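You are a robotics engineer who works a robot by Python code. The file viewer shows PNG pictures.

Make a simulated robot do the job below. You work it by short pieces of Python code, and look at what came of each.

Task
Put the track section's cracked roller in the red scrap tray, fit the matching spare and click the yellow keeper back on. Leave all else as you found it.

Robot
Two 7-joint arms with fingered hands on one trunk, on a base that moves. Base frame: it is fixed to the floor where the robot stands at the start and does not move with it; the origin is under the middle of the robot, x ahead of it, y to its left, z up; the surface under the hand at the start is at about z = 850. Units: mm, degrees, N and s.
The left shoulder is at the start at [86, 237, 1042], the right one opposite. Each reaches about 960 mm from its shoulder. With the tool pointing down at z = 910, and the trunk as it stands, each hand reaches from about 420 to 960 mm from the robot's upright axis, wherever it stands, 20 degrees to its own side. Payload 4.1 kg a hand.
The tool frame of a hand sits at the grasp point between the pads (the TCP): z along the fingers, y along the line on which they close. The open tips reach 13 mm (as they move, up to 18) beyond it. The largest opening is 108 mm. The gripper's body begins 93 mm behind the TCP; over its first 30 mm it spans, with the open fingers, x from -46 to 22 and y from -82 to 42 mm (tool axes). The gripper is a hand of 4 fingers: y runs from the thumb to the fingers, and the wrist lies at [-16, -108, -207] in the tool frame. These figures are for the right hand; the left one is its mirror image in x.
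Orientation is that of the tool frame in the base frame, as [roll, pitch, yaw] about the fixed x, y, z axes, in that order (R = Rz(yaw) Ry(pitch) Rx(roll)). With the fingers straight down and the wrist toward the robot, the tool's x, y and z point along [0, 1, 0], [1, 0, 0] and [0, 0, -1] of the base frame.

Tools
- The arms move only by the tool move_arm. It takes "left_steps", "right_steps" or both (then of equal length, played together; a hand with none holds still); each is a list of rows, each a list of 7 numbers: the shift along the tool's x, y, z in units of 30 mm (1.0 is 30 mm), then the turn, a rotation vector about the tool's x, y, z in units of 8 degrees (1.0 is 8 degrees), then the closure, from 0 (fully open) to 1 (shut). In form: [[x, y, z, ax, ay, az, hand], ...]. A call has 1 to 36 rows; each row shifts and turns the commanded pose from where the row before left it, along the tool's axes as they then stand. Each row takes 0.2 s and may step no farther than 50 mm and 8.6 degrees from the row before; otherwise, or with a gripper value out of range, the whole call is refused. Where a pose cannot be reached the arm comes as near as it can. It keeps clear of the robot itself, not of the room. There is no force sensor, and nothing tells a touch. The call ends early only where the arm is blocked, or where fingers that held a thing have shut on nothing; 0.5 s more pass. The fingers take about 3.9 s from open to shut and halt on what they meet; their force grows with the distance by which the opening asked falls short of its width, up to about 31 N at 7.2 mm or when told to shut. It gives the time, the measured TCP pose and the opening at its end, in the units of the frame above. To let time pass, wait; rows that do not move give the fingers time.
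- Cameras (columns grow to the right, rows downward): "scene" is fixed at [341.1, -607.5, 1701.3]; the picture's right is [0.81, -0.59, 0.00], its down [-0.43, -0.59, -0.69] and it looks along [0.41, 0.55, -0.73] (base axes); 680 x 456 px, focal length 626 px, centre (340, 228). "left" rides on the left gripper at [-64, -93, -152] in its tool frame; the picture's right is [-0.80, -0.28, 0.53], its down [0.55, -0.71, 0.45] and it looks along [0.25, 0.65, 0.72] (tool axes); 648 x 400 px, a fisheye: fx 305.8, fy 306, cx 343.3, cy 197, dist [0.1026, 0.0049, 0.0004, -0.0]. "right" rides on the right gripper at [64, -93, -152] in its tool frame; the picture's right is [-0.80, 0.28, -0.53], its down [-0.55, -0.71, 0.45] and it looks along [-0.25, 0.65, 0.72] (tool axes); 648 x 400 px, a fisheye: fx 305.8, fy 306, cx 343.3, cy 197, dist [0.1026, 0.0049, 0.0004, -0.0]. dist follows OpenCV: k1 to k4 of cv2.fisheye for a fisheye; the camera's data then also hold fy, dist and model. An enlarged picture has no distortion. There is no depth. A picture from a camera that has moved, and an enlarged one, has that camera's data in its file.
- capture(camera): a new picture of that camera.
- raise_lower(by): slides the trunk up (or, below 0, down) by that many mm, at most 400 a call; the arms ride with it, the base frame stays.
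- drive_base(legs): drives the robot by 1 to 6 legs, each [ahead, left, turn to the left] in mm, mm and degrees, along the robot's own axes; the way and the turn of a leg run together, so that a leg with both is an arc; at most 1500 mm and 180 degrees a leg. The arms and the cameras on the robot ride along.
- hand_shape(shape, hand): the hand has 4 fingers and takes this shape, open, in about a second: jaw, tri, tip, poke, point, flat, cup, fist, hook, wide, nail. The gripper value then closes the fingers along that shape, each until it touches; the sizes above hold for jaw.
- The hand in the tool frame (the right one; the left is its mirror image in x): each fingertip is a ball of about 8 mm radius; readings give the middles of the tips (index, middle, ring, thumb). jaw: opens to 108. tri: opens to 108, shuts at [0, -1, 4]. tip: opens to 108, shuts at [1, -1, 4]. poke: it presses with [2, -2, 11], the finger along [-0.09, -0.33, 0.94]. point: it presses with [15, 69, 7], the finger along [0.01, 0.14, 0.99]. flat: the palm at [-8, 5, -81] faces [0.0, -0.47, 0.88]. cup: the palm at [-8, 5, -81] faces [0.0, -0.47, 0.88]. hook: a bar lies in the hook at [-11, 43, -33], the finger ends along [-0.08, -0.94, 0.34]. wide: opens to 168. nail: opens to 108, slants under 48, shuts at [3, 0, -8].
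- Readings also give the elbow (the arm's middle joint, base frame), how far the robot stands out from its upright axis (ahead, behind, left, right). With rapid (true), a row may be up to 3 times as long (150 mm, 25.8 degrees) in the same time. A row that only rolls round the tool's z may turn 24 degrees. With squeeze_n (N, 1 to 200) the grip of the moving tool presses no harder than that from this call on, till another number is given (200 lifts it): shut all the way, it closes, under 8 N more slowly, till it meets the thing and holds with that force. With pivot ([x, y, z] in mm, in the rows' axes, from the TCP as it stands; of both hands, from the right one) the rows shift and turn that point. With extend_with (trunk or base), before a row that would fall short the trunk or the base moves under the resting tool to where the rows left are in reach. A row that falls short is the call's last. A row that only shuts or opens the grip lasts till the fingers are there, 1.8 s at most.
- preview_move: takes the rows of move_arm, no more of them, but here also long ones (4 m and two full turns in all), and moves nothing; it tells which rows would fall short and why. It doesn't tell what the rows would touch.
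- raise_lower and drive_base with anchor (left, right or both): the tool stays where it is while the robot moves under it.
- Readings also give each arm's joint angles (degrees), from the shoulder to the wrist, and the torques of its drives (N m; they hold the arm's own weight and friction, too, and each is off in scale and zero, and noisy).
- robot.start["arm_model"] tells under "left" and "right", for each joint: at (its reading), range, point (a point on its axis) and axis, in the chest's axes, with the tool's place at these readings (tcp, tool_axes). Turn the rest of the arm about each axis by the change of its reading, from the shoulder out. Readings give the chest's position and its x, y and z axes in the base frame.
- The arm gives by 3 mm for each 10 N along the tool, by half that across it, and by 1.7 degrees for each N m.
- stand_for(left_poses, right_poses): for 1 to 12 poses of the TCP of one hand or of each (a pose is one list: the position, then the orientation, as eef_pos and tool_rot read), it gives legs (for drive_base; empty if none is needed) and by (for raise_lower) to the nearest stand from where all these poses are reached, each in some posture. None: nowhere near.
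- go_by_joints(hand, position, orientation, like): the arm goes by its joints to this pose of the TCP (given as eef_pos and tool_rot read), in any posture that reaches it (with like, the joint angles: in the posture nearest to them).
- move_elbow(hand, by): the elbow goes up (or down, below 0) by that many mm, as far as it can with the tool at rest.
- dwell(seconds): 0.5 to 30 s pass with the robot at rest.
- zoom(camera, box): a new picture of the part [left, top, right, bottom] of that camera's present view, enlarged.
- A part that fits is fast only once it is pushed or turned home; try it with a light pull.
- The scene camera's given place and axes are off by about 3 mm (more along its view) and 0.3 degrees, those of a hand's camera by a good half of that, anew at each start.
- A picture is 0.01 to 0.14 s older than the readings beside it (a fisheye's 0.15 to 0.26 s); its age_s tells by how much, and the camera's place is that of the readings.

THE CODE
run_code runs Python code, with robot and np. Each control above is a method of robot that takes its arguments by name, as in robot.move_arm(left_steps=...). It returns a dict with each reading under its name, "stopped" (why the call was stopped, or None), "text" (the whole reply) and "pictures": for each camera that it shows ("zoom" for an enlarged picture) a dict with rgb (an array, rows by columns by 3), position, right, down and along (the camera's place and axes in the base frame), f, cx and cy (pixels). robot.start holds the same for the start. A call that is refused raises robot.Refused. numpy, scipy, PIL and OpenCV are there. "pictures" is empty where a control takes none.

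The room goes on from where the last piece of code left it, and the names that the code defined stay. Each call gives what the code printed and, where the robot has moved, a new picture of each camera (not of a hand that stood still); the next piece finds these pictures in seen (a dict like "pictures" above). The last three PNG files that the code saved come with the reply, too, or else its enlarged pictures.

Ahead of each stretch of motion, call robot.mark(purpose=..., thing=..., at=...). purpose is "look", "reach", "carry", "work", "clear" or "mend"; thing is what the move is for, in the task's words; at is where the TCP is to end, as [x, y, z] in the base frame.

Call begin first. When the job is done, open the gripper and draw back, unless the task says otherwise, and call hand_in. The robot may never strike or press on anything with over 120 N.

Request:
begin()

```text
The code runs in /workdir/runs/start0.
time: 0.0
left_eef_pos: [534.1, 343.7, 1028.0]
left_tool_rot: [-179.9, 0.1, 90.1]
left_finger_gap: 107.4
left_shape: jaw
left_fingertips: [[-8.7, 61.7, 4.1], [9.8, 61.4, 4.7], [28.8, 62.1, -0.2], [6.2, -60.7, 1.7]]
left_joint angles: [47.8, 74.1, -7.2, 133.3, 77.5, -104.7, 57.3]
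left_joint torques: [11.39, 10.07, 6.45, -1.04, -1.79, 0.41, -0.03]
left_elbow: [264.9, 575.3, 1021.9]
right_eef_pos: [653.8, -183.4, 1098.9]
right_tool_rot: [180.0, -0.1, 90.0]
right_finger_gap: 107.9
right_shape: jaw
right_fingertips: [[9.0, 61.2, 4.5], [-9.9, 62.0, 3.6], [-27.8, 61.9, 0.4], [-7.1, -60.9, 2.1]]
right_joint angles: [94.6, 61.4, -52.0, 87.6, -103.1, 93.3, -135.1]
right_joint torques: [22.47, 5.9, 8.35, -1.41, 0.08, -0.56, -0.01]
right_elbow: [378.8, -457.0, 1172.7]
trunk travel left (down, up): [-542.0, 398.0]
robot x, y, heading: [-0.4, 1.2, -0.2]
stands out: [736.0, 289.0, 658.0, 536.0]
chest position: [3.3, 0.5, 1035.1]
chest axes: [[1.0, 0.0, -0.0039], [0.0, 1.0, -0.0006], [0.0039, 0.0006, 1.0]]
at 0 s; pictures: scene, right, left
```

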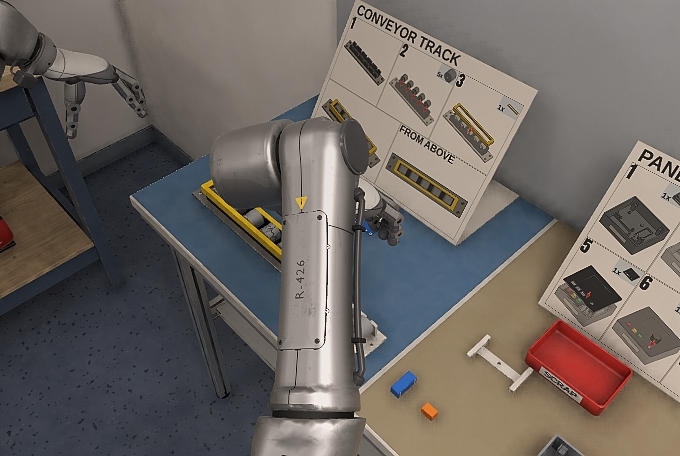

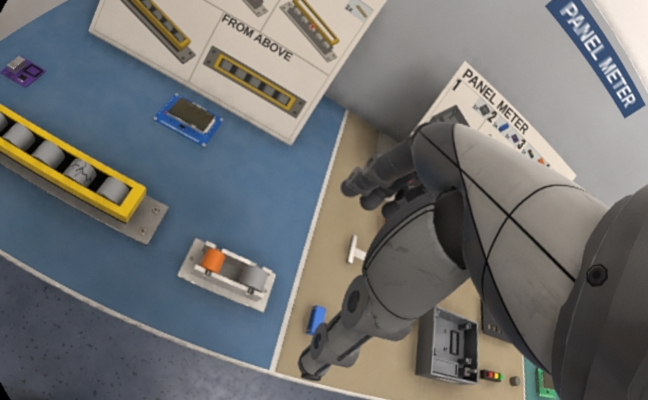

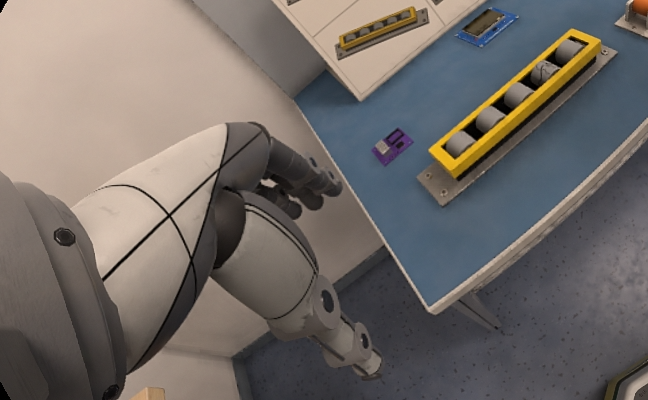

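```python
import json
print(robot.start.keys())
for k,p in robot.start['pictures'].items():
    print(k,{a:(b if a!='rgb' else b.shape) for a,b in p.items()})
print(robot.start['arm_model'])
z1=robot.zoom(camera='scene',box=[310,0,550,240])
z2=robot.zoom(camera='left',box=[410,10,630,220])
z3=robot.zoom(camera='right',box=[0,90,290,320])
for z in (z1,z2,z3):
    print({a:(b if a!='rgb' else b.shape) for a,b in z['pictures']['zoom'].items()})
```

```text
dict_keys(['stopped', 'text', 'time', 'left_eef_pos', 'left_tool_rot', 'left_finger_gap', 'left_shape', 'left_fingertips', 'left_joint angles', 'left_joint torques', 'left_elbow', 'right_eef_pos', 'right_tool_rot', 'right_finger_gap', 'right_shape', 'right_fingertips', 'right_joint angles', 'right_joint torques', 'right_elbow', 'trunk travel left (down, up)', 'robot x, y, heading', 'stands out', 'chest position', 'chest axes', 'pictures', 'arm_model'])
scene {'position': array([ 341.1, -607.5, 1701.3]), 'right': array([ 0.8069, -0.5907,  0.    ]), 'down': array([-0.4293, -0.5864, -0.6869]), 'along': array([ 0.4057,  0.5542, -0.7268]), 'f': 626.4, 'cx': 340.0, 'cy': 228.0, 'age_s': 0.118, 'rgb': (456, 680, 3)}
right {'position': array([ 560.8, -119. , 1250.9]), 'right': array([ 0.2834, -0.7975,  0.5326]), 'down': array([-0.707 , -0.549 , -0.4459]), 'along': array([ 0.6479, -0.2502, -0.7195]), 'f': 305.8, 'cx': 343.3, 'cy': 197.0, 'fy': 306.0, 'dist': array([ 0.1026,  0.0049,  0.0004, -0.    ]), 'model': 'fisheye', 'age_s': 0.217, 'rgb': (400, 648, 3)}
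left {'position': array([ 441.8,  278.8, 1179.9]), 'right': array([-0.2818, -0.7979, -0.5328]), 'down': array([-0.7064,  0.5483, -0.4475]), 'along': array([ 0.6492,  0.2502, -0.7183]), 'f': 305.8, 'cx': 343.3, 'cy': 197.0, 'fy': 306.0, 'dist': array([ 0.1026,  0.0049,  0.0004, -0.    ]), 'model': 'fisheye', 'age_s': 0.231, 'rgb': (400, 648, 3)}
{'left': {'at': [47.85, 74.06, -7.24, 133.29, 77.46, -104.7, 57.28], 'range': [[-66.0, 170.0], [-23.0, 147.0], [-147.0, 147.0], [2.0, 144.0], [-164.0, 164.0], [-115.0, 115.0], [-172.0, 172.0]], 'point': [[65.9, 165.0, 0.7], [82.0, 236.5, 7.6], [128.6, 340.9, -4.0], [260.7, 576.1, -11.5], [313.7, 505.2, 54.3], [416.0, 357.7, 204.0], [449.4, 357.8, 160.3]], 'axis': [[0.0012, -0.9552, -0.2961], [0.6683, -0.2195, 0.7108], [-0.4055, -0.9085, 0.1007], [0.5344, -0.3251, -0.7802], [-0.2617, 0.8141, -0.5184], [-0.6685, -0.5403, -0.5111], [-0.607, -0.0007, 0.7947]], 'slides': [False, False, False, False, False, False, False], 'tcp': [525.5, 341.7, -2.2], 'tool_axes': [[-0.0002, 1.0, 0.0007], [1.0, 0.0002, 0.0065], [0.0065, 0.0007, -1.0]]}, 'right': {'at': [94.57, 61.39, -51.96, 87.55, -103.12, 93.28, -135.05], 'range': [[-66.0, 170.0], [-23.0, 147.0], [-147.0, 147.0], [2.0, 144.0], [-164.0, 164.0], [-115.0, 115.0], [-172.0, 172.0]], 'point': [[65.9, -166.3, 0.5], [87.5, -233.0, 22.9], [169.5, -307.5, 53.1], [376.4, -458.4, 138.3], [453.8, -405.4, 196.1], [535.4, -201.0, 274.8], [568.8, -200.9, 231.1]], 'axis': [[-0.0012, -0.9555, 0.2949], [0.0834, -0.294, -0.9522], [0.7136, -0.6494, 0.263], [-0.4943, -0.2006, 0.8458], [0.5265, 0.7052, 0.4749], [-0.5615, 0.7079, -0.4286], [0.6073, 0.0007, -0.7945]], 'slides': [False, False, False, False, False, False, False], 'tcp': [645.0, -184.6, 68.6], 'tool_axes': [[-0.0003, 1.0, 0.0006], [1.0, 0.0003, 0.0068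], [0.0068, 0.0006, -1.0]]}}
{'position': array([ 341.1, -607.5, 1701.3]), 'right': array([ 0.8069, -0.5907,  0.    ]), 'down': array([-0.4293, -0.5864, -0.6869]), 'along': array([ 0.4057,  0.5542, -0.7268]), 'f': 1190.2, 'cx': 169.0, 'cy': 433.2, 'age_s': 0.118, 'rgb': (456, 680, 3)}
{'position': array([ 441.8,  278.8, 1179.9]), 'right': array([-0.2818, -0.7979, -0.5328]), 'down': array([-0.7064,  0.5483, -0.4475]), 'along': array([ 0.6492,  0.2502, -0.7183]), 'f': 584.6, 'cx': -129.2, 'cy': 549.4, 'age_s': 0.231, 'rgb': (648, 648, 3)}
{'position': array([ 560.8, -119. , 1250.9]), 'right': array([ 0.2834, -0.7975,  0.5326]), 'down': array([-0.707 , -0.549 , -0.4459]), 'along': array([ 0.6479, -0.2502, -0.7195]), 'f': 428.4, 'cx': 723.0, 'cy': 305.5, 'age_s': 0.217, 'rgb': (648, 648, 3)}
at 0 s; pictures: 002_zoom.png, 003_zoom.png, 004_zoom.png
```

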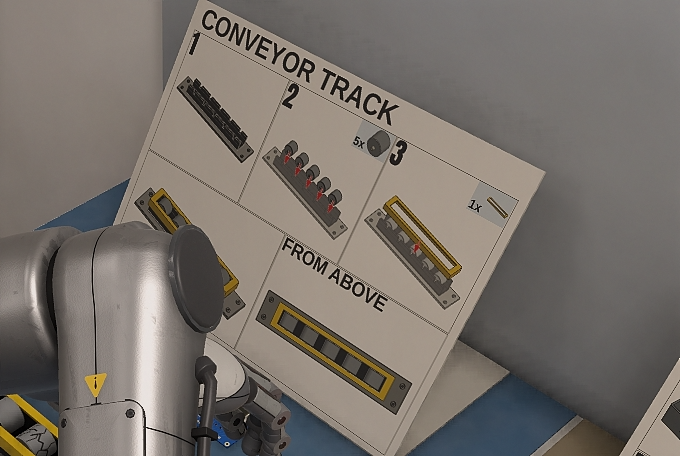

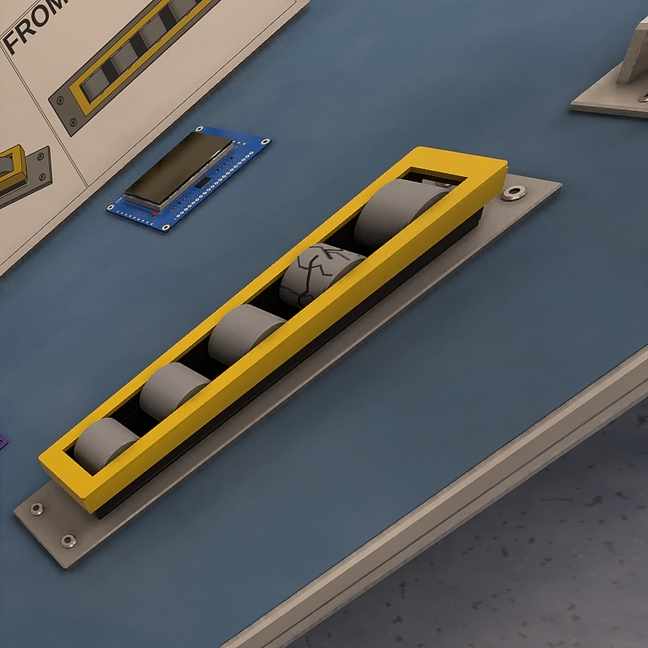

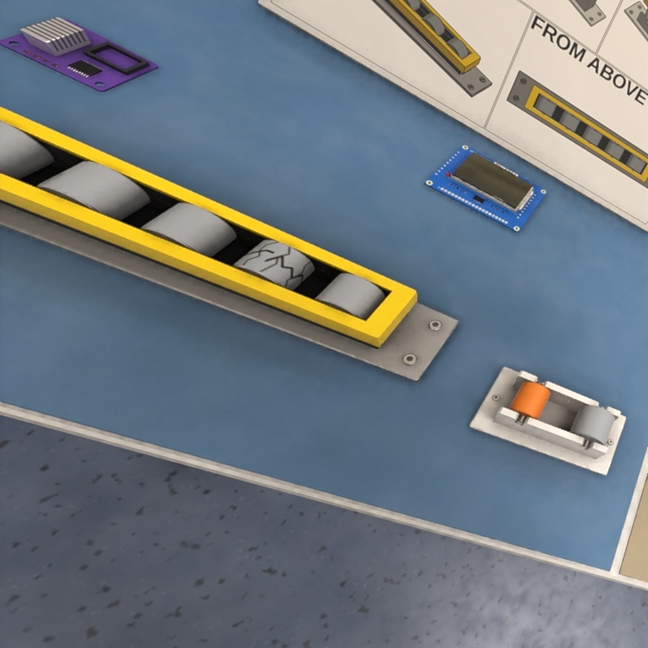

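```python
Z={}
def zm(name,cam,box):
    z=robot.zoom(camera=cam,box=box)['pictures']['zoom']; Z[name]=z
    print(name,{a:(b if a!='rgb' else b.shape) for a,b in z.items() if a in('f','cx','cy','rgb')})
    return z
zm('s_card','scene',[375,55,525,170])
zm('r_sp','right',[170,225,285,320])
zm('r_tr','right',[50,140,175,250])
```

```text
s_card {'f': 2483.9, 'cx': -96.2, 'cy': 686.0, 'rgb': (456, 680, 3)}
r_sp {'f': 1453.3, 'cx': 927.7, 'cy': -72.3, 'rgb': (648, 648, 3)}
r_tr {'f': 1007.2, 'cx': 1244.1, 'cy': 332.4, 'rgb': (648, 648, 3)}
at 0 s; pictures: 005_zoom.png, 006_zoom.png, 007_zoom.png
```

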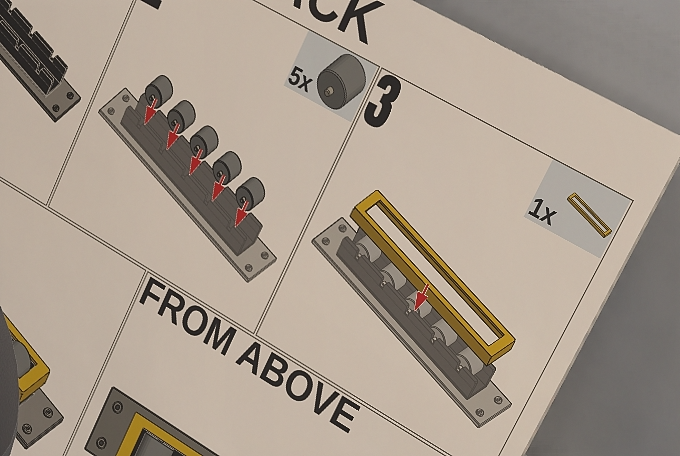

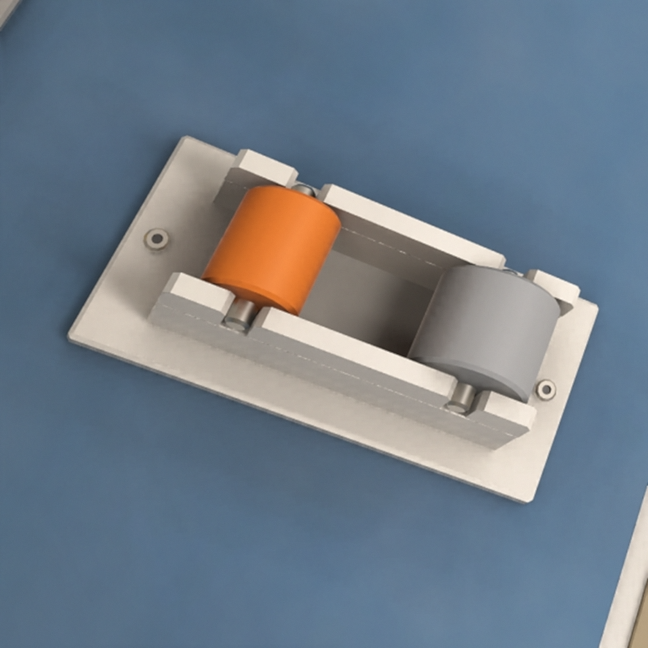

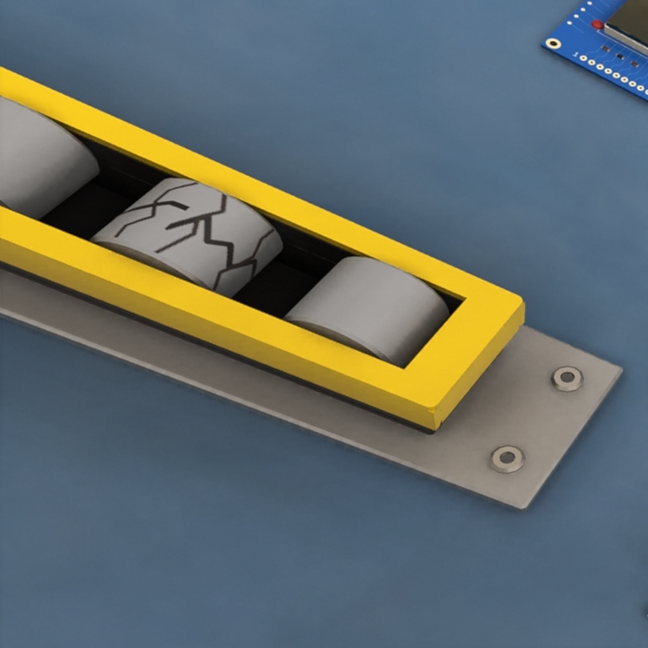

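```python
zm('l_tr1','left',[520,15,625,110])
zm('l_tr2','left',[410,110,515,215])
zm('s_tr','scene',[185,170,305,280])
```

```text
l_tr1 {'f': 1005.1, 'cx': -642.8, 'cy': 898.7, 'rgb': (648, 648, 3)}
l_tr2 {'f': 1629.7, 'cx': -359.9, 'cy': 527.4, 'rgb': (648, 648, 3)}
s_tr {'f': 2596.8, 'cx': 733.8, 'cy': 240.4, 'rgb': (456, 680, 3)}
at 0 s; pictures: 008_zoom.png, 009_zoom.png, 010_zoom.png
```

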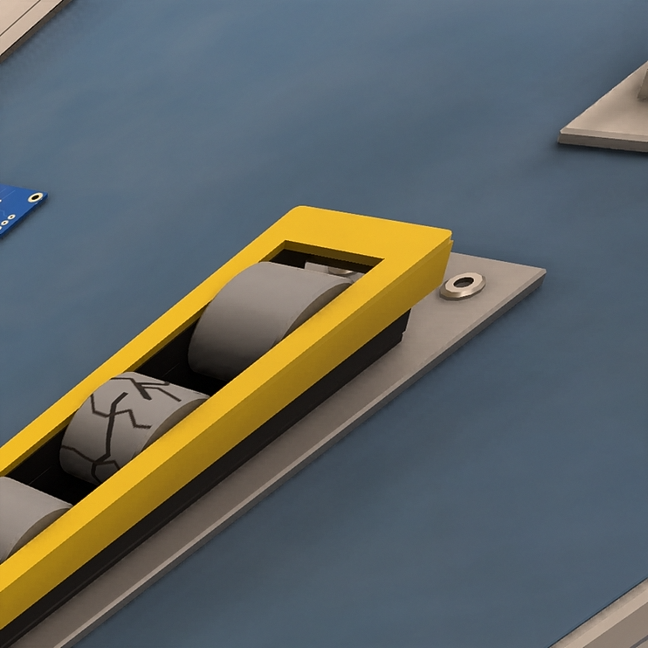

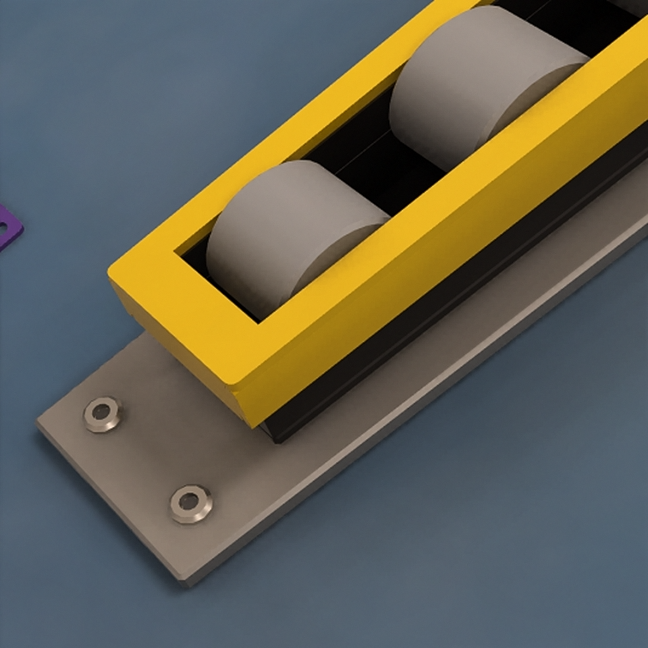

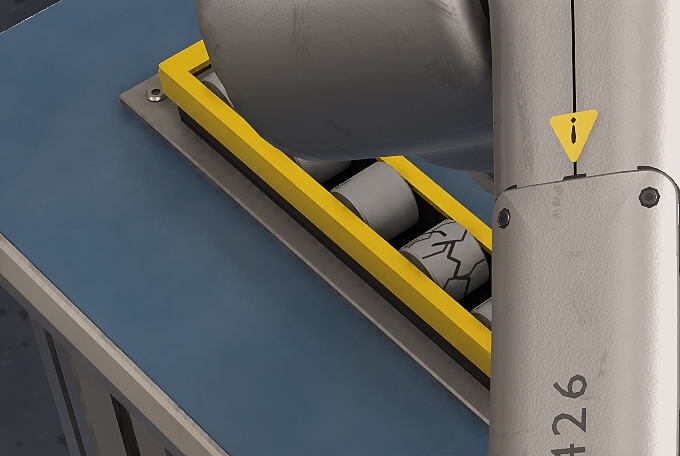

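```python
import cv2
from scipy.spatial.transform import Rotation as Ro
from PIL import Image, ImageDraw
np.set_printoptions(precision=1,suppress=True)
def ray(p,u,v):
    if p.get('model')=='fisheye':
        K=np.array([[p['f'],0,p['cx']],[0,p['fy'],p['cy']],[0,0,1.]])
        x,y=cv2.fisheye.undistortPoints(np.array([[[u,v]]],float),K,np.array(p['dist'],float))[0,0]
    else:
        x,y=(u-p['cx'])/p['f'],(v-p['cy'])/p['f']
    d=x*np.array(p['right'])+y*np.array(p['down'])+np.array(p['along'])
    return np.array(p['position'],float),d/np.linalg.norm(d)
def proj(p,P):
    P=np.atleast_2d(np.array(P,float))-p['position']
    c=np.stack([P@p['right'],P@p['down'],P@p['along']],1)
    if p.get('model')=='fisheye':
        r=np.hypot(c[:,0],c[:,1]); th=np.arctan2(r,c[:,2]); k=p['dist']
        td=th*(1+k[0]*th**2+k[1]*th**4+k[2]*th**6+k[3]*th**8)
        return np.stack([p['cx']+p['f']*td*c[:,0]/r,p['cy']+p['fy']*td*c[:,1]/r],1)
    return np.stack([p['cx']+p['f']*c[:,0]/c[:,2],p['cy']+p['f']*c[:,1]/c[:,2]],1)
def tri(*obs):
    A=np.zeros((3,3));b=np.zeros(3);rs=[]
    for p,u,v in obs:
        if isinstance(p,str): p=Z[p]
        o,d=ray(p,u,v);M=np.eye(3)-np.outer(d,d);A+=M;b+=M@o;rs.append((o,M))
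    X=np.linalg.solve(A,b)
    return X,np.array([np.linalg.norm(M@(X-o)) for o,M in rs])
def onz(p,u,v,z):
    if isinstance(p,str): p=Z[p]
    o,d=ray(p,u,v);return o+d*(z-o[2])/d[2]
print('keeper top R near',tri(('l_tr1',452,231),('r_tr',435,408)))
print('keeper top R far',tri(('l_tr1',299,205),('r_tr',524,297)))
print('inner R near',tri(('l_tr1',384,259),('r_tr',404,369)))
print('inner R far',tri(('l_tr1',285,240),('r_tr',466,298)))
print('plate R near',tri(('l_tr1',546,269),('r_tr',526,508)))
print('screw R near',tri(('l_tr1',463,282),('r_tr',507,457)))
print('keeper top L near',tri(('l_tr2',232,387),('s_tr',159,66)))
print('plate L near',tri(('l_tr2',184,581),('s_tr',120,96)))
print('screw L near',tri(('l_tr2',189,501),('s_tr',156,93)))
print('crack',tri(('l_tr1',124,394),('r_tr',224,211),('s_tr',455,241)))
print('holder plate corner',tri(('l_tr1',560,132),('r_sp',68,336)))
```

```text
keeper top R near (array([677. ,  -9.8, 885.9]), array([2.7, 2.7]))
keeper top R far (array([721. ,  -3.9, 886.3]), array([2.1, 2.1]))
inner R near (array([682.5,   4.3, 886.1]), array([2.5, 2.5]))
inner R far (array([711.6,   8. , 886.1]), array([2.6, 2.6]))
plate R near (array([673.4, -42. , 849.6]), array([2.7, 2.7]))
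screw R near (array([684. , -27.2, 853.1]), array([2.6, 2.6]))
keeper top L near (array([643. , 250.6, 893.6]), array([1.7, 1.7]))
plate L near (array([631.4, 279.8, 858.9]), array([1.9, 1.9]))
screw L near (array([645.6, 269.3, 861.5]), array([1.3, 1.3]))
crack (array([695.2,  73.8, 891.1]), array([1.4, 5.9, 5.2]))
holder plate corner (array([682.3, -83.3, 857.4]), array([28.2, 28.2]))
at 0 s; pictures: none, as the robot has not moved
```

```python
for z in (886,890,894):
    print(z,'L cam',[onz('l_tr1',452,231,z),onz('l_tr1',299,205,z),onz('l_tr2',232,387,z),onz('l_tr2',105,270,z)])
    print(z,'R cam',[onz('r_tr',435,408,z),onz('r_tr',524,297,z)],'scene',onz('s_tr',159,66,z))
for z in (850,854,858):
    print(z,'plate',onz('l_tr1',546,269,z),onz('r_tr',526,508,z),onz('r_tr',622,369,z),onz('l_tr2',184,581,z),onz('l_tr2',36,420,z),onz('s_tr',120,96,z))
def topdown(p,z,x0,x1,y0,y1,s=2,grid=50):
    # image: up = +x, left = +y
    xs=np.arange(x1,x0,-1/s);ys=np.arange(y1,y0,-1/s)
    X,Y=np.meshgrid(xs,ys,indexing='ij')
    uv=proj(p,np.stack([X.ravel(),Y.ravel(),np.full(X.size,z)],1)).astype(np.float32)
    im=cv2.remap(np.ascontiguousarray(p['rgb']),uv[:,0].reshape(X.shape)-0.5,uv[:,1].reshape(X.shape)-0.5,cv2.INTER_CUBIC)
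    for x in range(int(np.ceil(x0/grid)*grid),x1,grid):
        r=int((x1-x)*s);cv2.line(im,(0,r),(im.shape[1],r),(0,255,0),1);cv2.putText(im,str(x),(0,r-2),0,0.4,(0,255,0))
    for y in range(int(np.ceil(y0/grid)*grid),y1,grid):
        c=int((y1-y)*s);cv2.line(im,(c,0),(c,im.shape[0]),(0,255,0),1);cv2.putText(im,str(y),(c+2,12),0,0.4,(0,255,0))
    return im
S=robot.start['pictures']
for k in S:
    Image.fromarray(topdown(S[k],850,500,1050,-650,400,s=1.2)).save(f'td_{k}.png')
```

```text
886 L cam [array([680. ,  -9.8, 886. ]), array([724.1,  -4.5, 886. ]), array([646.3, 249.6, 886. ]), array([691.9, 255.3, 886. ])]
886 R cam [array([674.3, -11.1, 886. ]), array([719. ,  -4.9, 886. ])] scene [647.6 260.1 886. ]
890 L cam [array([676.7,  -5.8, 890. ]), array([720.2,  -0.6, 890. ]), array([643.5, 250. , 890. ]), array([688.5, 255.6, 890. ])]
890 R cam [array([673. , -12.3, 890. ]), array([717.2,  -6.1, 890. ])] scene [646.1 255.8 890. ]
894 L cam [array([673.5,  -1.9, 894. ]), array([716.4,   3.2, 894. ]), array([640.8, 250.4, 894. ]), array([685.1, 255.9, 894. ])]
894 R cam [array([671.8, -13.4, 894. ]), array([715.5,  -7.4, 894. ])] scene [644.6 251.6 894. ]
850 plate [676.1 -41.5 850. ] [670.7 -43.2 850. ] [729.2 -35.2 850. ] [634.5 279.5 850. ] [694.7 287.  850. ] [636.4 290.6 850. ]
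854 plate [673.2 -37.6 854. ] [669.6 -43.9 854. ] [727.5 -36.1 854. ] [632.1 279.5 854. ] [691.6 286.9 854. ] [635.  286.3 854. ]
858 plate [670.4 -33.7 858. ] [668.5 -44.7 858. ] [725.8 -36.9 858. ] [629.8 279.5 858. ] [688.6 286.8 858. ] [633.6 282.1 858. ]
at 0 s; pictures: td_scene.png, td_right.png, td_left.png
```

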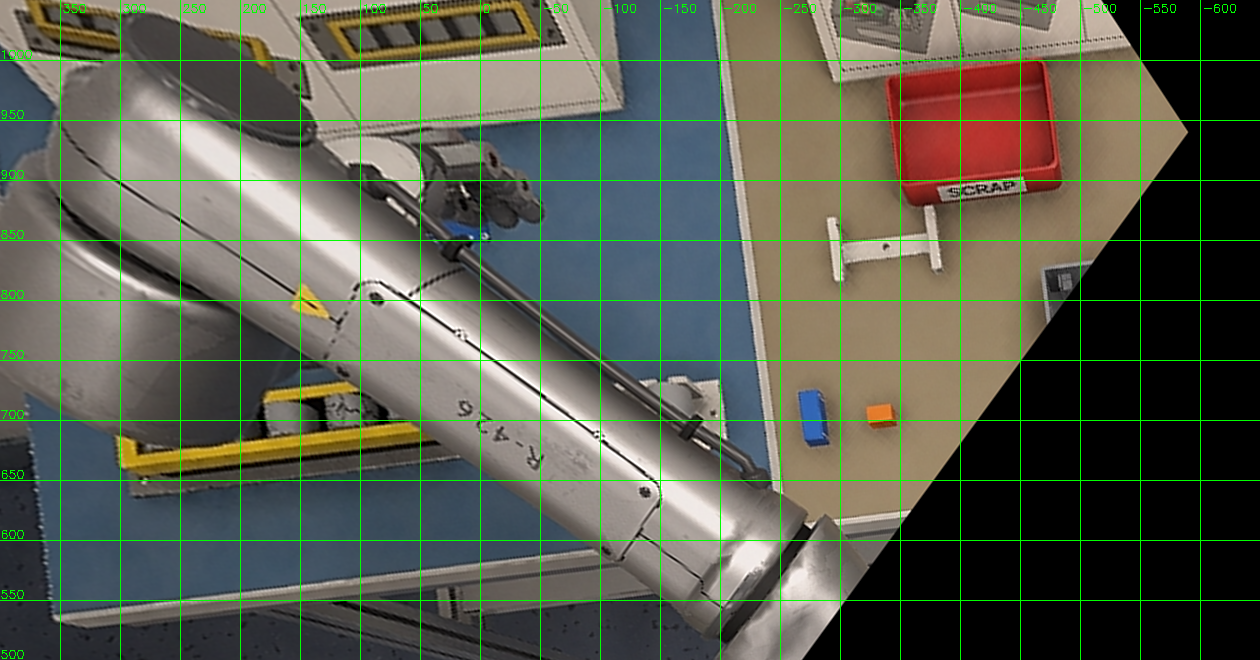

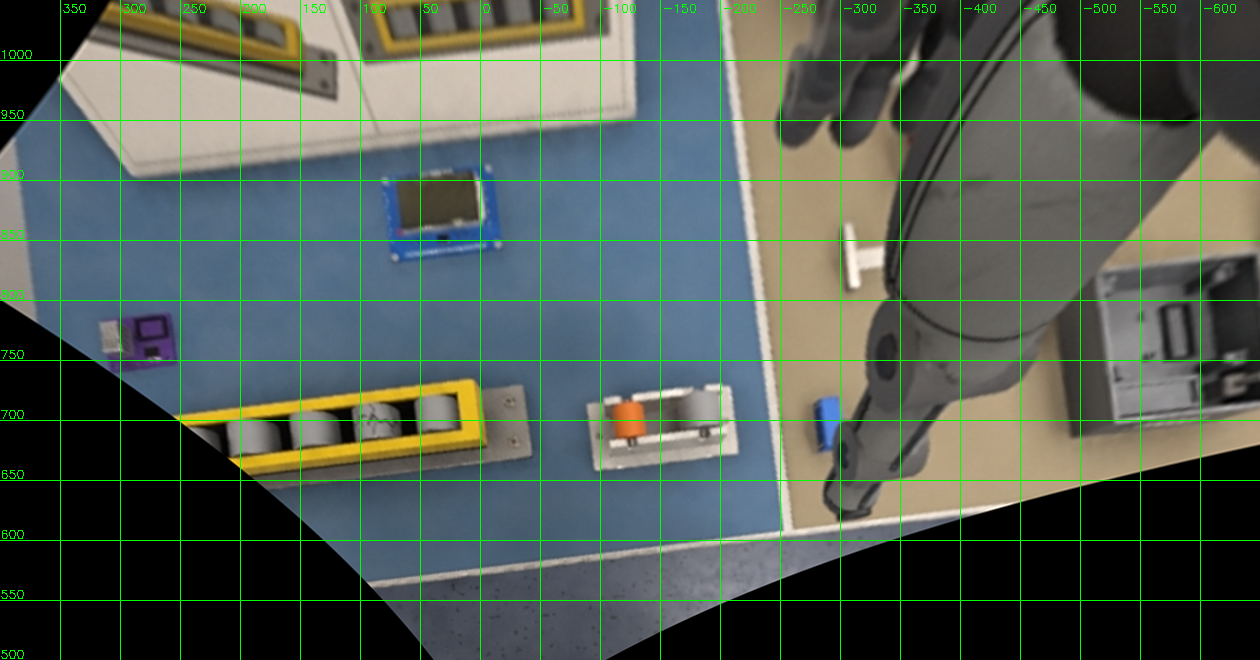

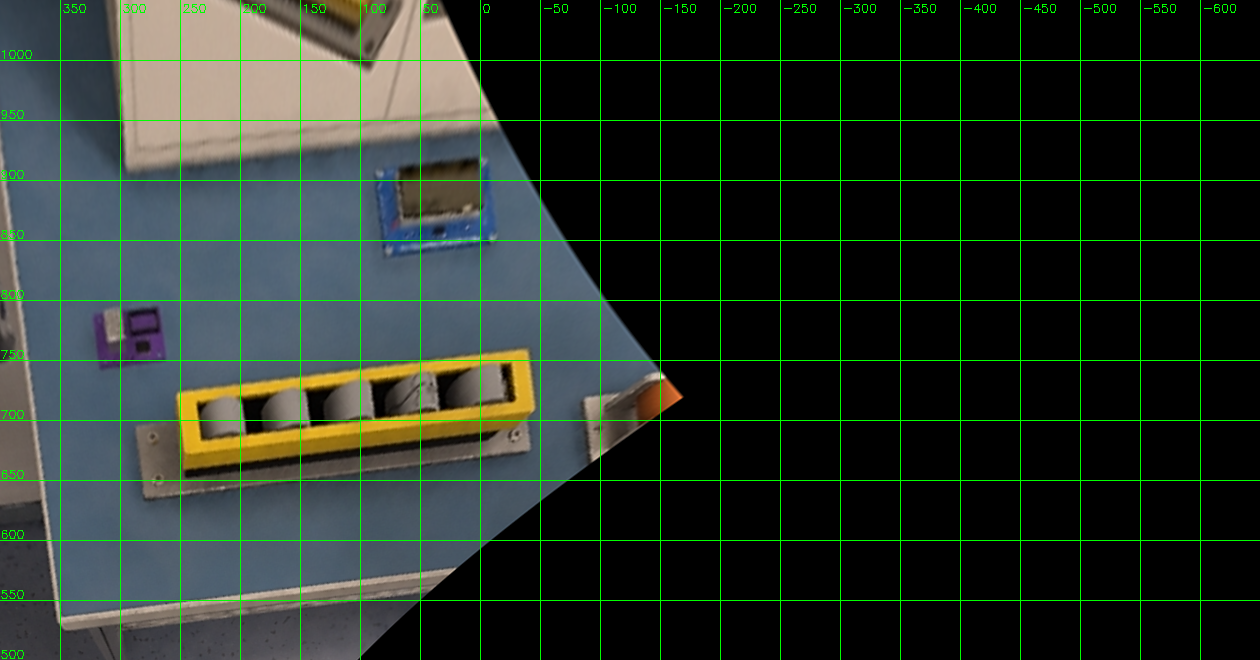

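```python
def Rm(rpy): return Ro.from_euler('xyz',rpy,degrees=True)
def Rdown(yaw): return Rm([180,0,yaw])
CMD={h:[np.array(robot.start[h+'_eef_pos'],float),Rm(robot.start[h+'_tool_rot']),0.0] for h in('left','right')}
LAST=dict(robot.start)
def blend(pts,r):
    pts=[np.array(p,float) for p in pts];out=[pts[0]]
    for i in range(1,len(pts)-1):
        a,b,c=pts[i-1],pts[i],pts[i+1]
        ri=r[i-1] if hasattr(r,'__len__') else r
        la,lc=np.linalg.norm(a-b),np.linalg.norm(c-b)
        ra=min(ri,la*(1 if i==1 else .5));rc=min(ri,lc*(1 if i==len(pts)-2 else .5))
        p0=b+(a-b)/la*ra;p1=b+(c-b)/lc*rc
        for t in np.linspace(0,1,20): out.append((1-t)**2*p0+2*t*(1-t)*b+t*t*p1)
    out.append(pts[-1]);return np.array(out)
def plan(h,pts,R=None,g=None,step=35,r=40,n=None,rot=(0,1),gr=(0,1),start=None):
    p0,R0,g0=start if start is not None else CMD[h]
    R=R0 if R is None else R; g=g0 if g is None else g
    P=blend([p0]+list(pts),r);s=np.r_[0,np.cumsum(np.linalg.norm(np.diff(P,axis=0),axis=1))]
    rv=(R0.inv()*R).as_rotvec();ang=np.degrees(np.linalg.norm(rv))
    if n is None: n=int(np.ceil(max(s[-1]/step,ang/(7.5*(rot[1]-rot[0])),0.01)))+(2 if s[-1]>2*step or ang>15 else 0)
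    w=np.ones(n)
    if n>=5: w[0]=w[-1]=.33;w[1]=w[-2]=.7
    u=np.cumsum(w)/w.sum();out=[]
    for t in u:
        p=np.array([np.interp(t*s[-1],s,P[:,k]) for k in range(3)])
        a=np.clip((t-rot[0])/(rot[1]-rot[0]),0,1);b=np.clip((t-gr[0])/(gr[1]-gr[0]),0,1)
        out.append([p,R0*Ro.from_rotvec(rv*a),g0+(g-g0)*b])
    return out
def rows(h,poses):
    p,R,_=CMD[h];o=[]
    for q,Q,g in poses:
        o.append([*(R.inv().apply(q-p)/30),*(np.degrees((R.inv()*Q).as_rotvec())/8),float(np.clip(g,0,1))]);p,R=q,Q
    return [[float(x) for x in r_] for r_ in o]
def show(r,hs):
    print('t',r.get('time'),'stopped',r['stopped'],'chest',r.get('chest position'))
    for h in hs:
        print(h,'cmd',CMD[h][0],CMD[h][1].as_euler('xyz',degrees=True),'meas',r[h+'_eef_pos'],r[h+'_tool_rot'],'gap',r[h+'_finger_gap'])
        print('  tips',r[h+'_fingertips']);print('  q',r[h+'_joint angles'],'tau',r[h+'_joint torques'],'elbow',r[h+'_elbow'])
def go(left=None,right=None,**kw):
    global LAST
    a={};hs=[]
    n=max(len(left or []),len(right or []))
    for h,ps in(('left',left),('right',right)):
        if ps:
            ps=ps+[ps[-1]]*(n-len(ps));a[h+'_steps']=rows(h,ps);hs.append(h)
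    r=robot.move_arm(**a,**kw)
    for h,ps in(('left',left),('right',right)):
        if ps: CMD[h]=list(ps[-1])
    LAST=r;show(r,hs)
    if r['stopped']: print(r['text'])
    return r
YAW=97.3
pl=plan('left',[[660,150,1015],[682,123,960]],Rdown(YAW),0.33)
print(len(pl),robot.preview_move(left_steps=rows('left',pl))['text'])
print(robot.stand_for(left_poses=[[682,123,885,180,0,YAW]],right_poses=[[688,74,885,180,0,YAW],[700,-178,885,180,0,YAW],[935,-412,900,180,0,YAW]])['text'])
# skirt height
o,d=ray(Z['l_tr2'],254,430);T=onz('l_tr2',232,387,889);t=np.linalg.norm(T[:2]-o[:2])/np.linalg.norm(d[:2]);print(T,o+t*d)
for uv in [(152,140),(80,178),(0,310),(95,262)]: print(uv,onz(S['scene'],*uv,0))
```

```text
11 every row is in reach
left fingertips at the last pose, as now bent (base frame): [[742.0, 120.0, 957.0], [740.0, 139.0, 957.0], [738.0, 157.0, 961.0], [619.0, 121.0, 959.0]]
legs: [[225.0, 0.0, 0.0]]
by: 0.0
[644.2 249.9 889. ] [644.3 250.  871.2]
(152, 140) [ 945.3 1589.3    0. ]
(80, 178) [ 607.1 1534.9    0. ]
(0, 310) [ 156.8 1054.9    0. ]
(95, 262) [ 489.8 1070.     0. ]
at 0 s; pictures: scene
```

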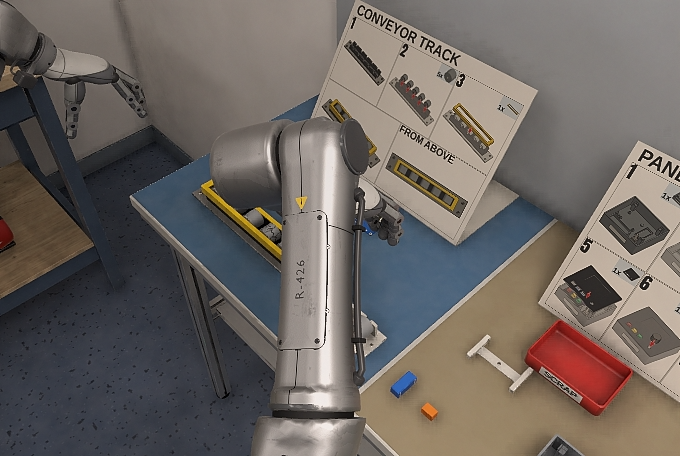

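```python
def Rt(yaw,tilt): return Rdown(yaw)*Ro.from_euler('x',-tilt,degrees=True)
print(Rt(90,20).as_matrix().round(2).tolist())
print(robot.stand_for(left_poses=[[682,123,885,180,0,YAW]],right_poses=[[688,74,885,180,0,YAW],[700,-178,885,180,0,YAW]])['text'])
for y in (YAW+90,YAW-90):
    print(y,robot.stand_for(right_poses=[[688,74,885,180,0,y],[700,-178,885,180,0,y]])['text'])
for yaw,t in((90,15),(90,25),(80,15),(80,25),(97,25)):
    print(yaw,t,robot.stand_for(right_poses=[[925,-412,890,*Rt(yaw,t).as_euler('xyz',degrees=True)]])['text'])
zm('s_tray','scene',[500,300,660,430])
zm('s_sp','scene',[340,300,410,370])
```

```text
[[0.0, 0.94, 0.34], [1.0, -0.0, -0.0], [-0.0, 0.34, -0.94]]
legs: []
by: 0.0
187.3 legs: [[75.0, 0.0, 0.0]]
by: 0.0
7.299999999999997 legs: [[150.0, 75.0, 0.0]]
by: 0.0
90 15 legs: [[150.0, 0.0, 0.0]]
by: 0.0
90 25 legs: [[75.0, -75.0, 0.0]]
by: 0.0
80 15 legs: [[150.0, 0.0, 0.0]]
by: 0.0
80 25 legs: [[75.0, -75.0, 0.0]]
by: 0.0
97 25 legs: [[150.0, 0.0, 0.0]]
by: 0.0
s_tray {'f': 2197.3, 'cx': -501.8, 'cy': -252.6, 'rgb': (456, 680, 3)}
s_sp {'f': 4080.7, 'cx': 112.0, 'cy': -469.0, 'rgb': (456, 680, 3)}
at 0 s; pictures: scene, 022_zoom.png, 023_zoom.png
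```

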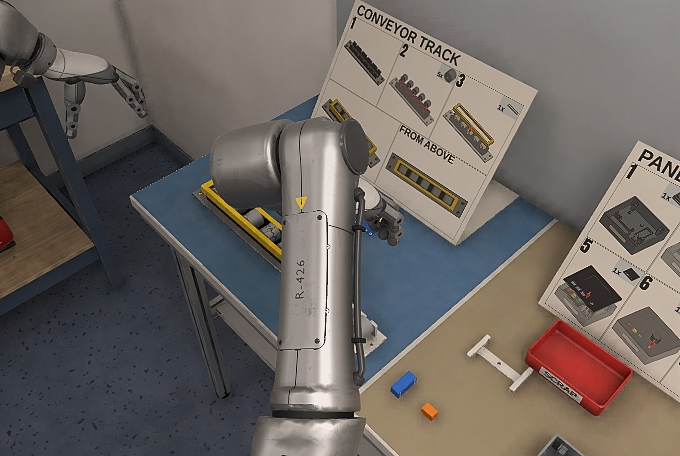

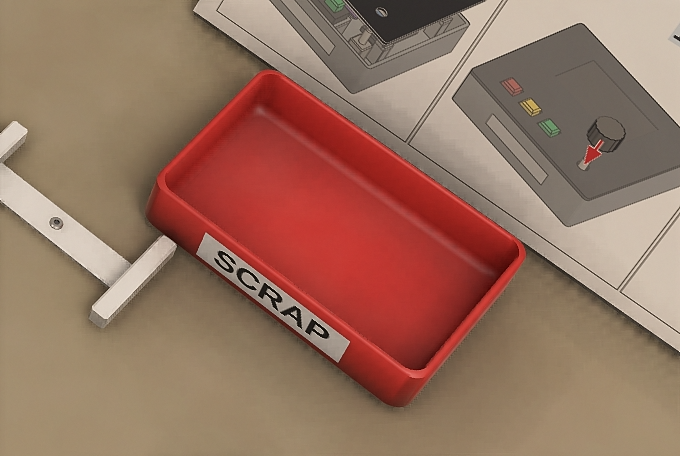

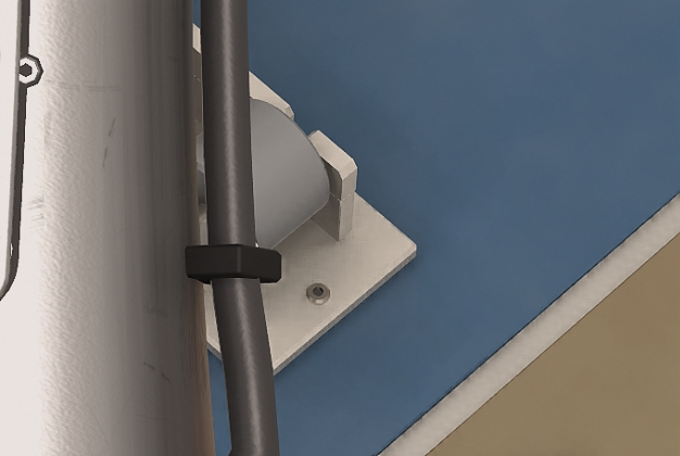

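```python
B=onz('s_tray',402,406,850);o,d=ray(Z['s_tray'],417,379);t=np.linalg.norm(B[:2]-o[:2])/np.linalg.norm(d[:2]);print(B,o+t*d)
c=[onz('s_tray',*uv,880) for uv in((418,382),(529,250),(268,66),(155,182))];print(c,np.mean(c,0))
print('holder screw',tri(('s_sp',318,291),('r_sp',546,390)),'corner',tri(('s_sp',417,246),('r_sp',599,306)))
print('wall corner',tri(('s_sp',357,166),('r_sp',579,287)))
for z in (150,250,350): print('base',onz(S['left'],607,383,z),onz(S['left'],645,363,z))
for dx,dy in((150,0),(175,0),(200,0),(160,-40)):
    o=np.array([dx,dy,0])
    f=lambda p,R:[*(np.array(p)-o),*R.as_euler('xyz',degrees=True)]
    for ry in (YAW,YAW+90):
        print(dx,dy,ry,robot.stand_for(left_poses=[f([682,123,885],Rdown(YAW)),f([682,123,950],Rdown(YAW)),f([660,370,980],Rdown(YAW))],right_poses=[f([688,74,885],Rdown(ry)),f([688,74,960],Rdown(ry)),f([700,-178,885],Rdown(ry)),f([915,-418,875],Rt(90,15))])['text'].replace('\n',' '))
```

```text
[ 896.9 -483.9  850. ] [ 896.7 -483.2  872.6]
[array([ 891. , -485.4,  880. ]), array([ 978.5, -474.7,  880. ]), array([ 963.4, -346.9,  880. ]), array([ 876.1, -358.4,  880. ])] [ 927.3 -416.3  880. ]
holder screw (array([ 696.8, -202.1,  866.4]), array([2.1, 2.1])) corner (array([ 724.8, -205.3,  864.3]), array([2.2, 2.2]))
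wall corner (array([ 715.2, -192.4,  891.1]), array([2.1, 2.1]))
base [284.4 140.1 150. ] [275.4  24.5 150. ]
base [299.7 153.6 250. ] [291.5  49.2 250. ]
base [315. 167. 350.] [307.7  73.9 350. ]
150 0 97.3 legs: [] by: 0.0
150 0 187.3 legs: [] by: 0.0
175 0 97.3 legs: [] by: 0.0
175 0 187.3 legs: [] by: 0.0
200 0 97.3 legs: [] by: 0.0
200 0 187.3 legs: [] by: 0.0
160 -40 97.3 legs: [] by: 0.0
160 -40 187.3 legs: [] by: 0.0
at 0 s; pictures: scene
```

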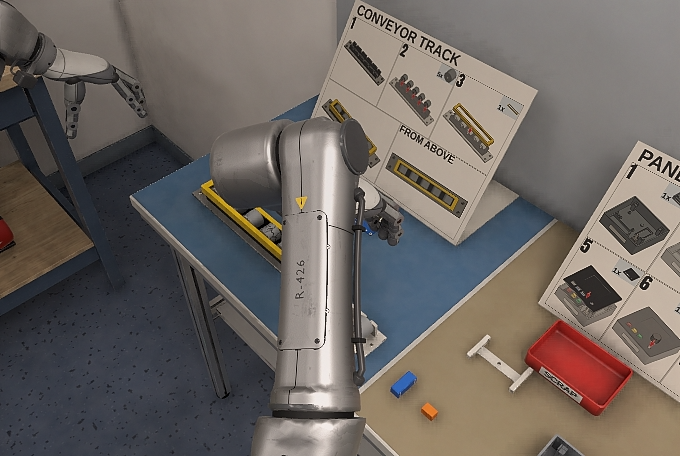

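```python
robot.mark(purpose='reach',thing='yellow keeper',at=[694,344,1028])
r=robot.drive_base(legs=[[160,0,0]]);LAST=r
print(r['text'])
for h in CMD: CMD[h]=[np.array(r[h+'_eef_pos'],float),Rm(r[h+'_tool_rot']),0.0]
```

```text
time: 2.0
left_eef_pos: [696.5, 341.1, 1026.9]
left_tool_rot: [-179.8, 0.2, 90.0]
left_finger_gap: 107.4
left_shape: jaw
left_fingertips: [[-8.7, 61.7, 4.1], [9.8, 61.4, 4.7], [28.8, 62.1, -0.2], [6.2, -60.7, 1.7]]
left_joint angles: [47.9, 74.0, -7.3, 133.2, 77.5, -104.7, 57.3]
left_joint torques: [10.95, 10.09, 7.2, -0.92, -1.79, 0.29, 0.04]
left_elbow: [429.1, 576.2, 1021.9]
right_eef_pos: [815.0, -184.3, 1097.5]
right_tool_rot: [-179.9, 0.0, 89.9]
right_finger_gap: 107.9
right_shape: jaw
right_fingertips: [[9.0, 61.2, 4.5], [-9.9, 62.0, 3.6], [-27.8, 61.9, 0.4], [-7.1, -60.9, 2.1]]
right_joint angles: [94.6, 61.3, -52.0, 87.4, -103.1, 93.3, -135.1]
right_joint torques: [22.9, 6.33, 8.76, -1.17, 0.15, -0.49, 0.02]
right_elbow: [543.8, -456.2, 1172.2]
trunk travel left (down, up): [-542.0, 398.0]
robot x, y, heading: [159.2, 0.6, 0.1]
stands out: [737.0, 289.0, 658.0, 536.0]
chest position: [166.5, 1.5, 1035.7]
chest axes: [[1.0, -0.0013, -0.0047], [0.0013, 1.0, -0.0006], [0.0047, 0.0006, 1.0]]
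at 2 s; pictures: scene, right, left
```

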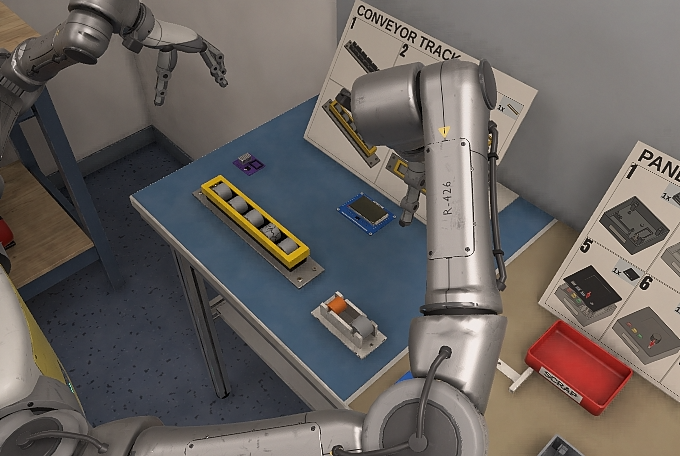

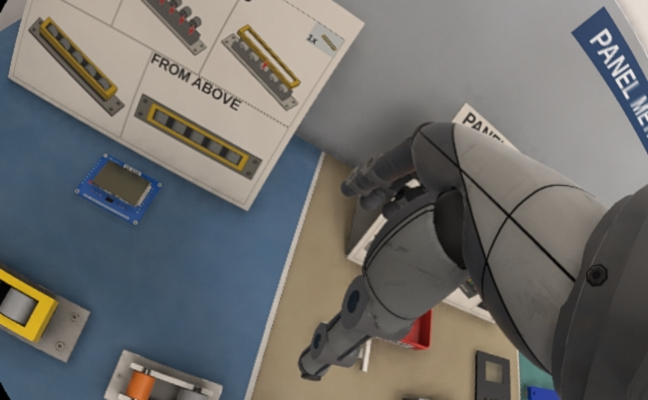

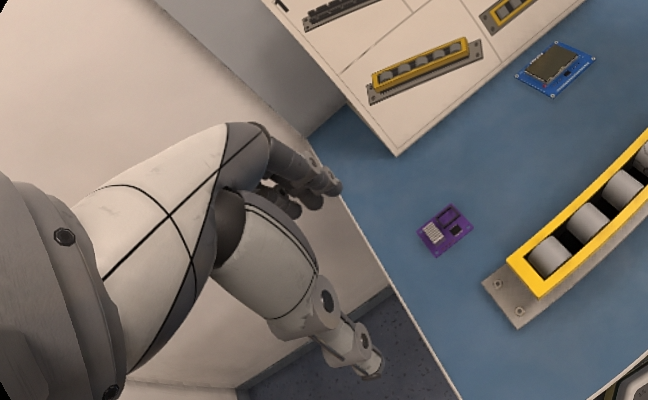

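```python
zm('s_tr2','scene',[185,168,335,293])
zm('s_sp2','scene',[305,285,395,365])
zm('l_tr3','left',[475,215,595,335])
```

```text
s_tr2 {'f': 2285.2, 'cx': 631.8, 'cy': 218.9, 'rgb': (456, 680, 3)}
s_sp2 {'f': 3570.6, 'cx': 283.0, 'cy': -324.9, 'rgb': (456, 680, 3)}
l_tr3 {'f': 1105.5, 'cx': -498.0, 'cy': -24.1, 'rgb': (648, 648, 3)}
at 2 s; pictures: 036_zoom.png, 037_zoom.png, 038_zoom.png
```

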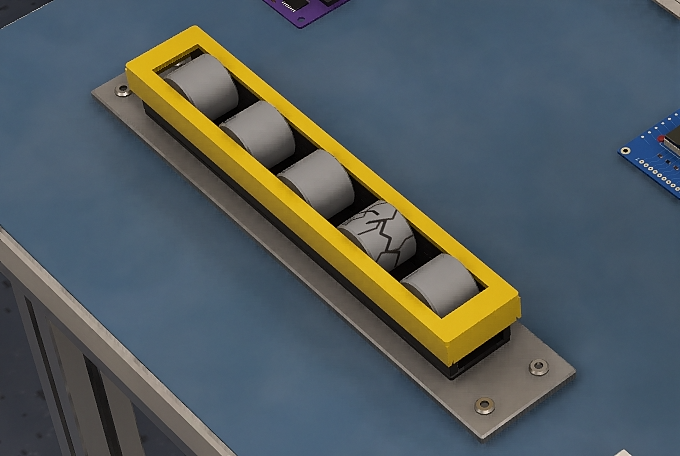

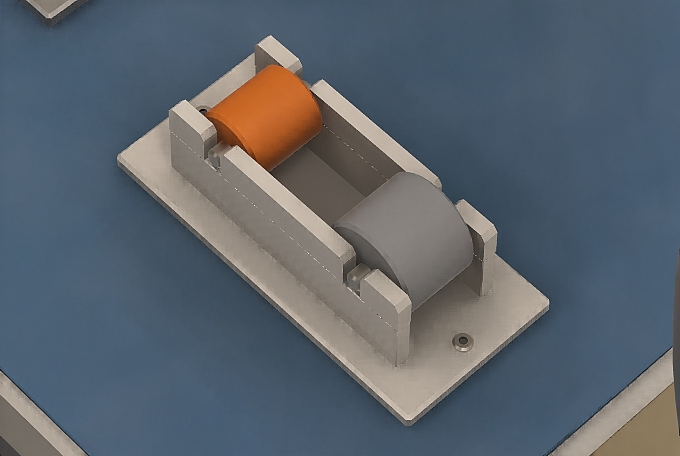

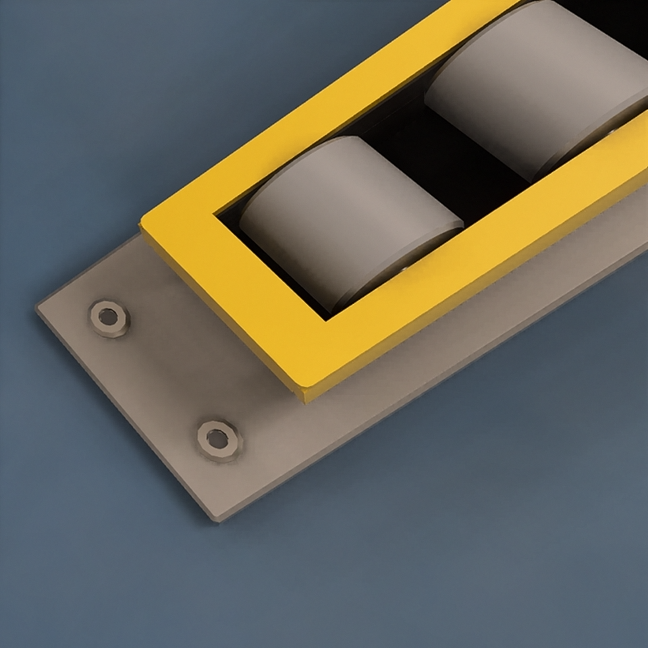

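```python
zm('r_tr2','right',[0,270,100,370])
zm('r_sp2','right',[100,320,230,400])
zm('r_card','right',[20,0,300,190])
```

```text
r_tr2 {'f': 768.6, 'cx': 1376.6, 'cy': -132.1, 'rgb': (648, 648, 3)}
r_sp2 {'f': 974.1, 'cx': 1035.6, 'cy': -318.3, 'rgb': (648, 648, 3)}
r_card {'f': 428.0, 'cx': 708.7, 'cy': 544.6, 'rgb': (648, 648, 3)}
at 2 s; pictures: 039_zoom.png, 040_zoom.png, 041_zoom.png
```

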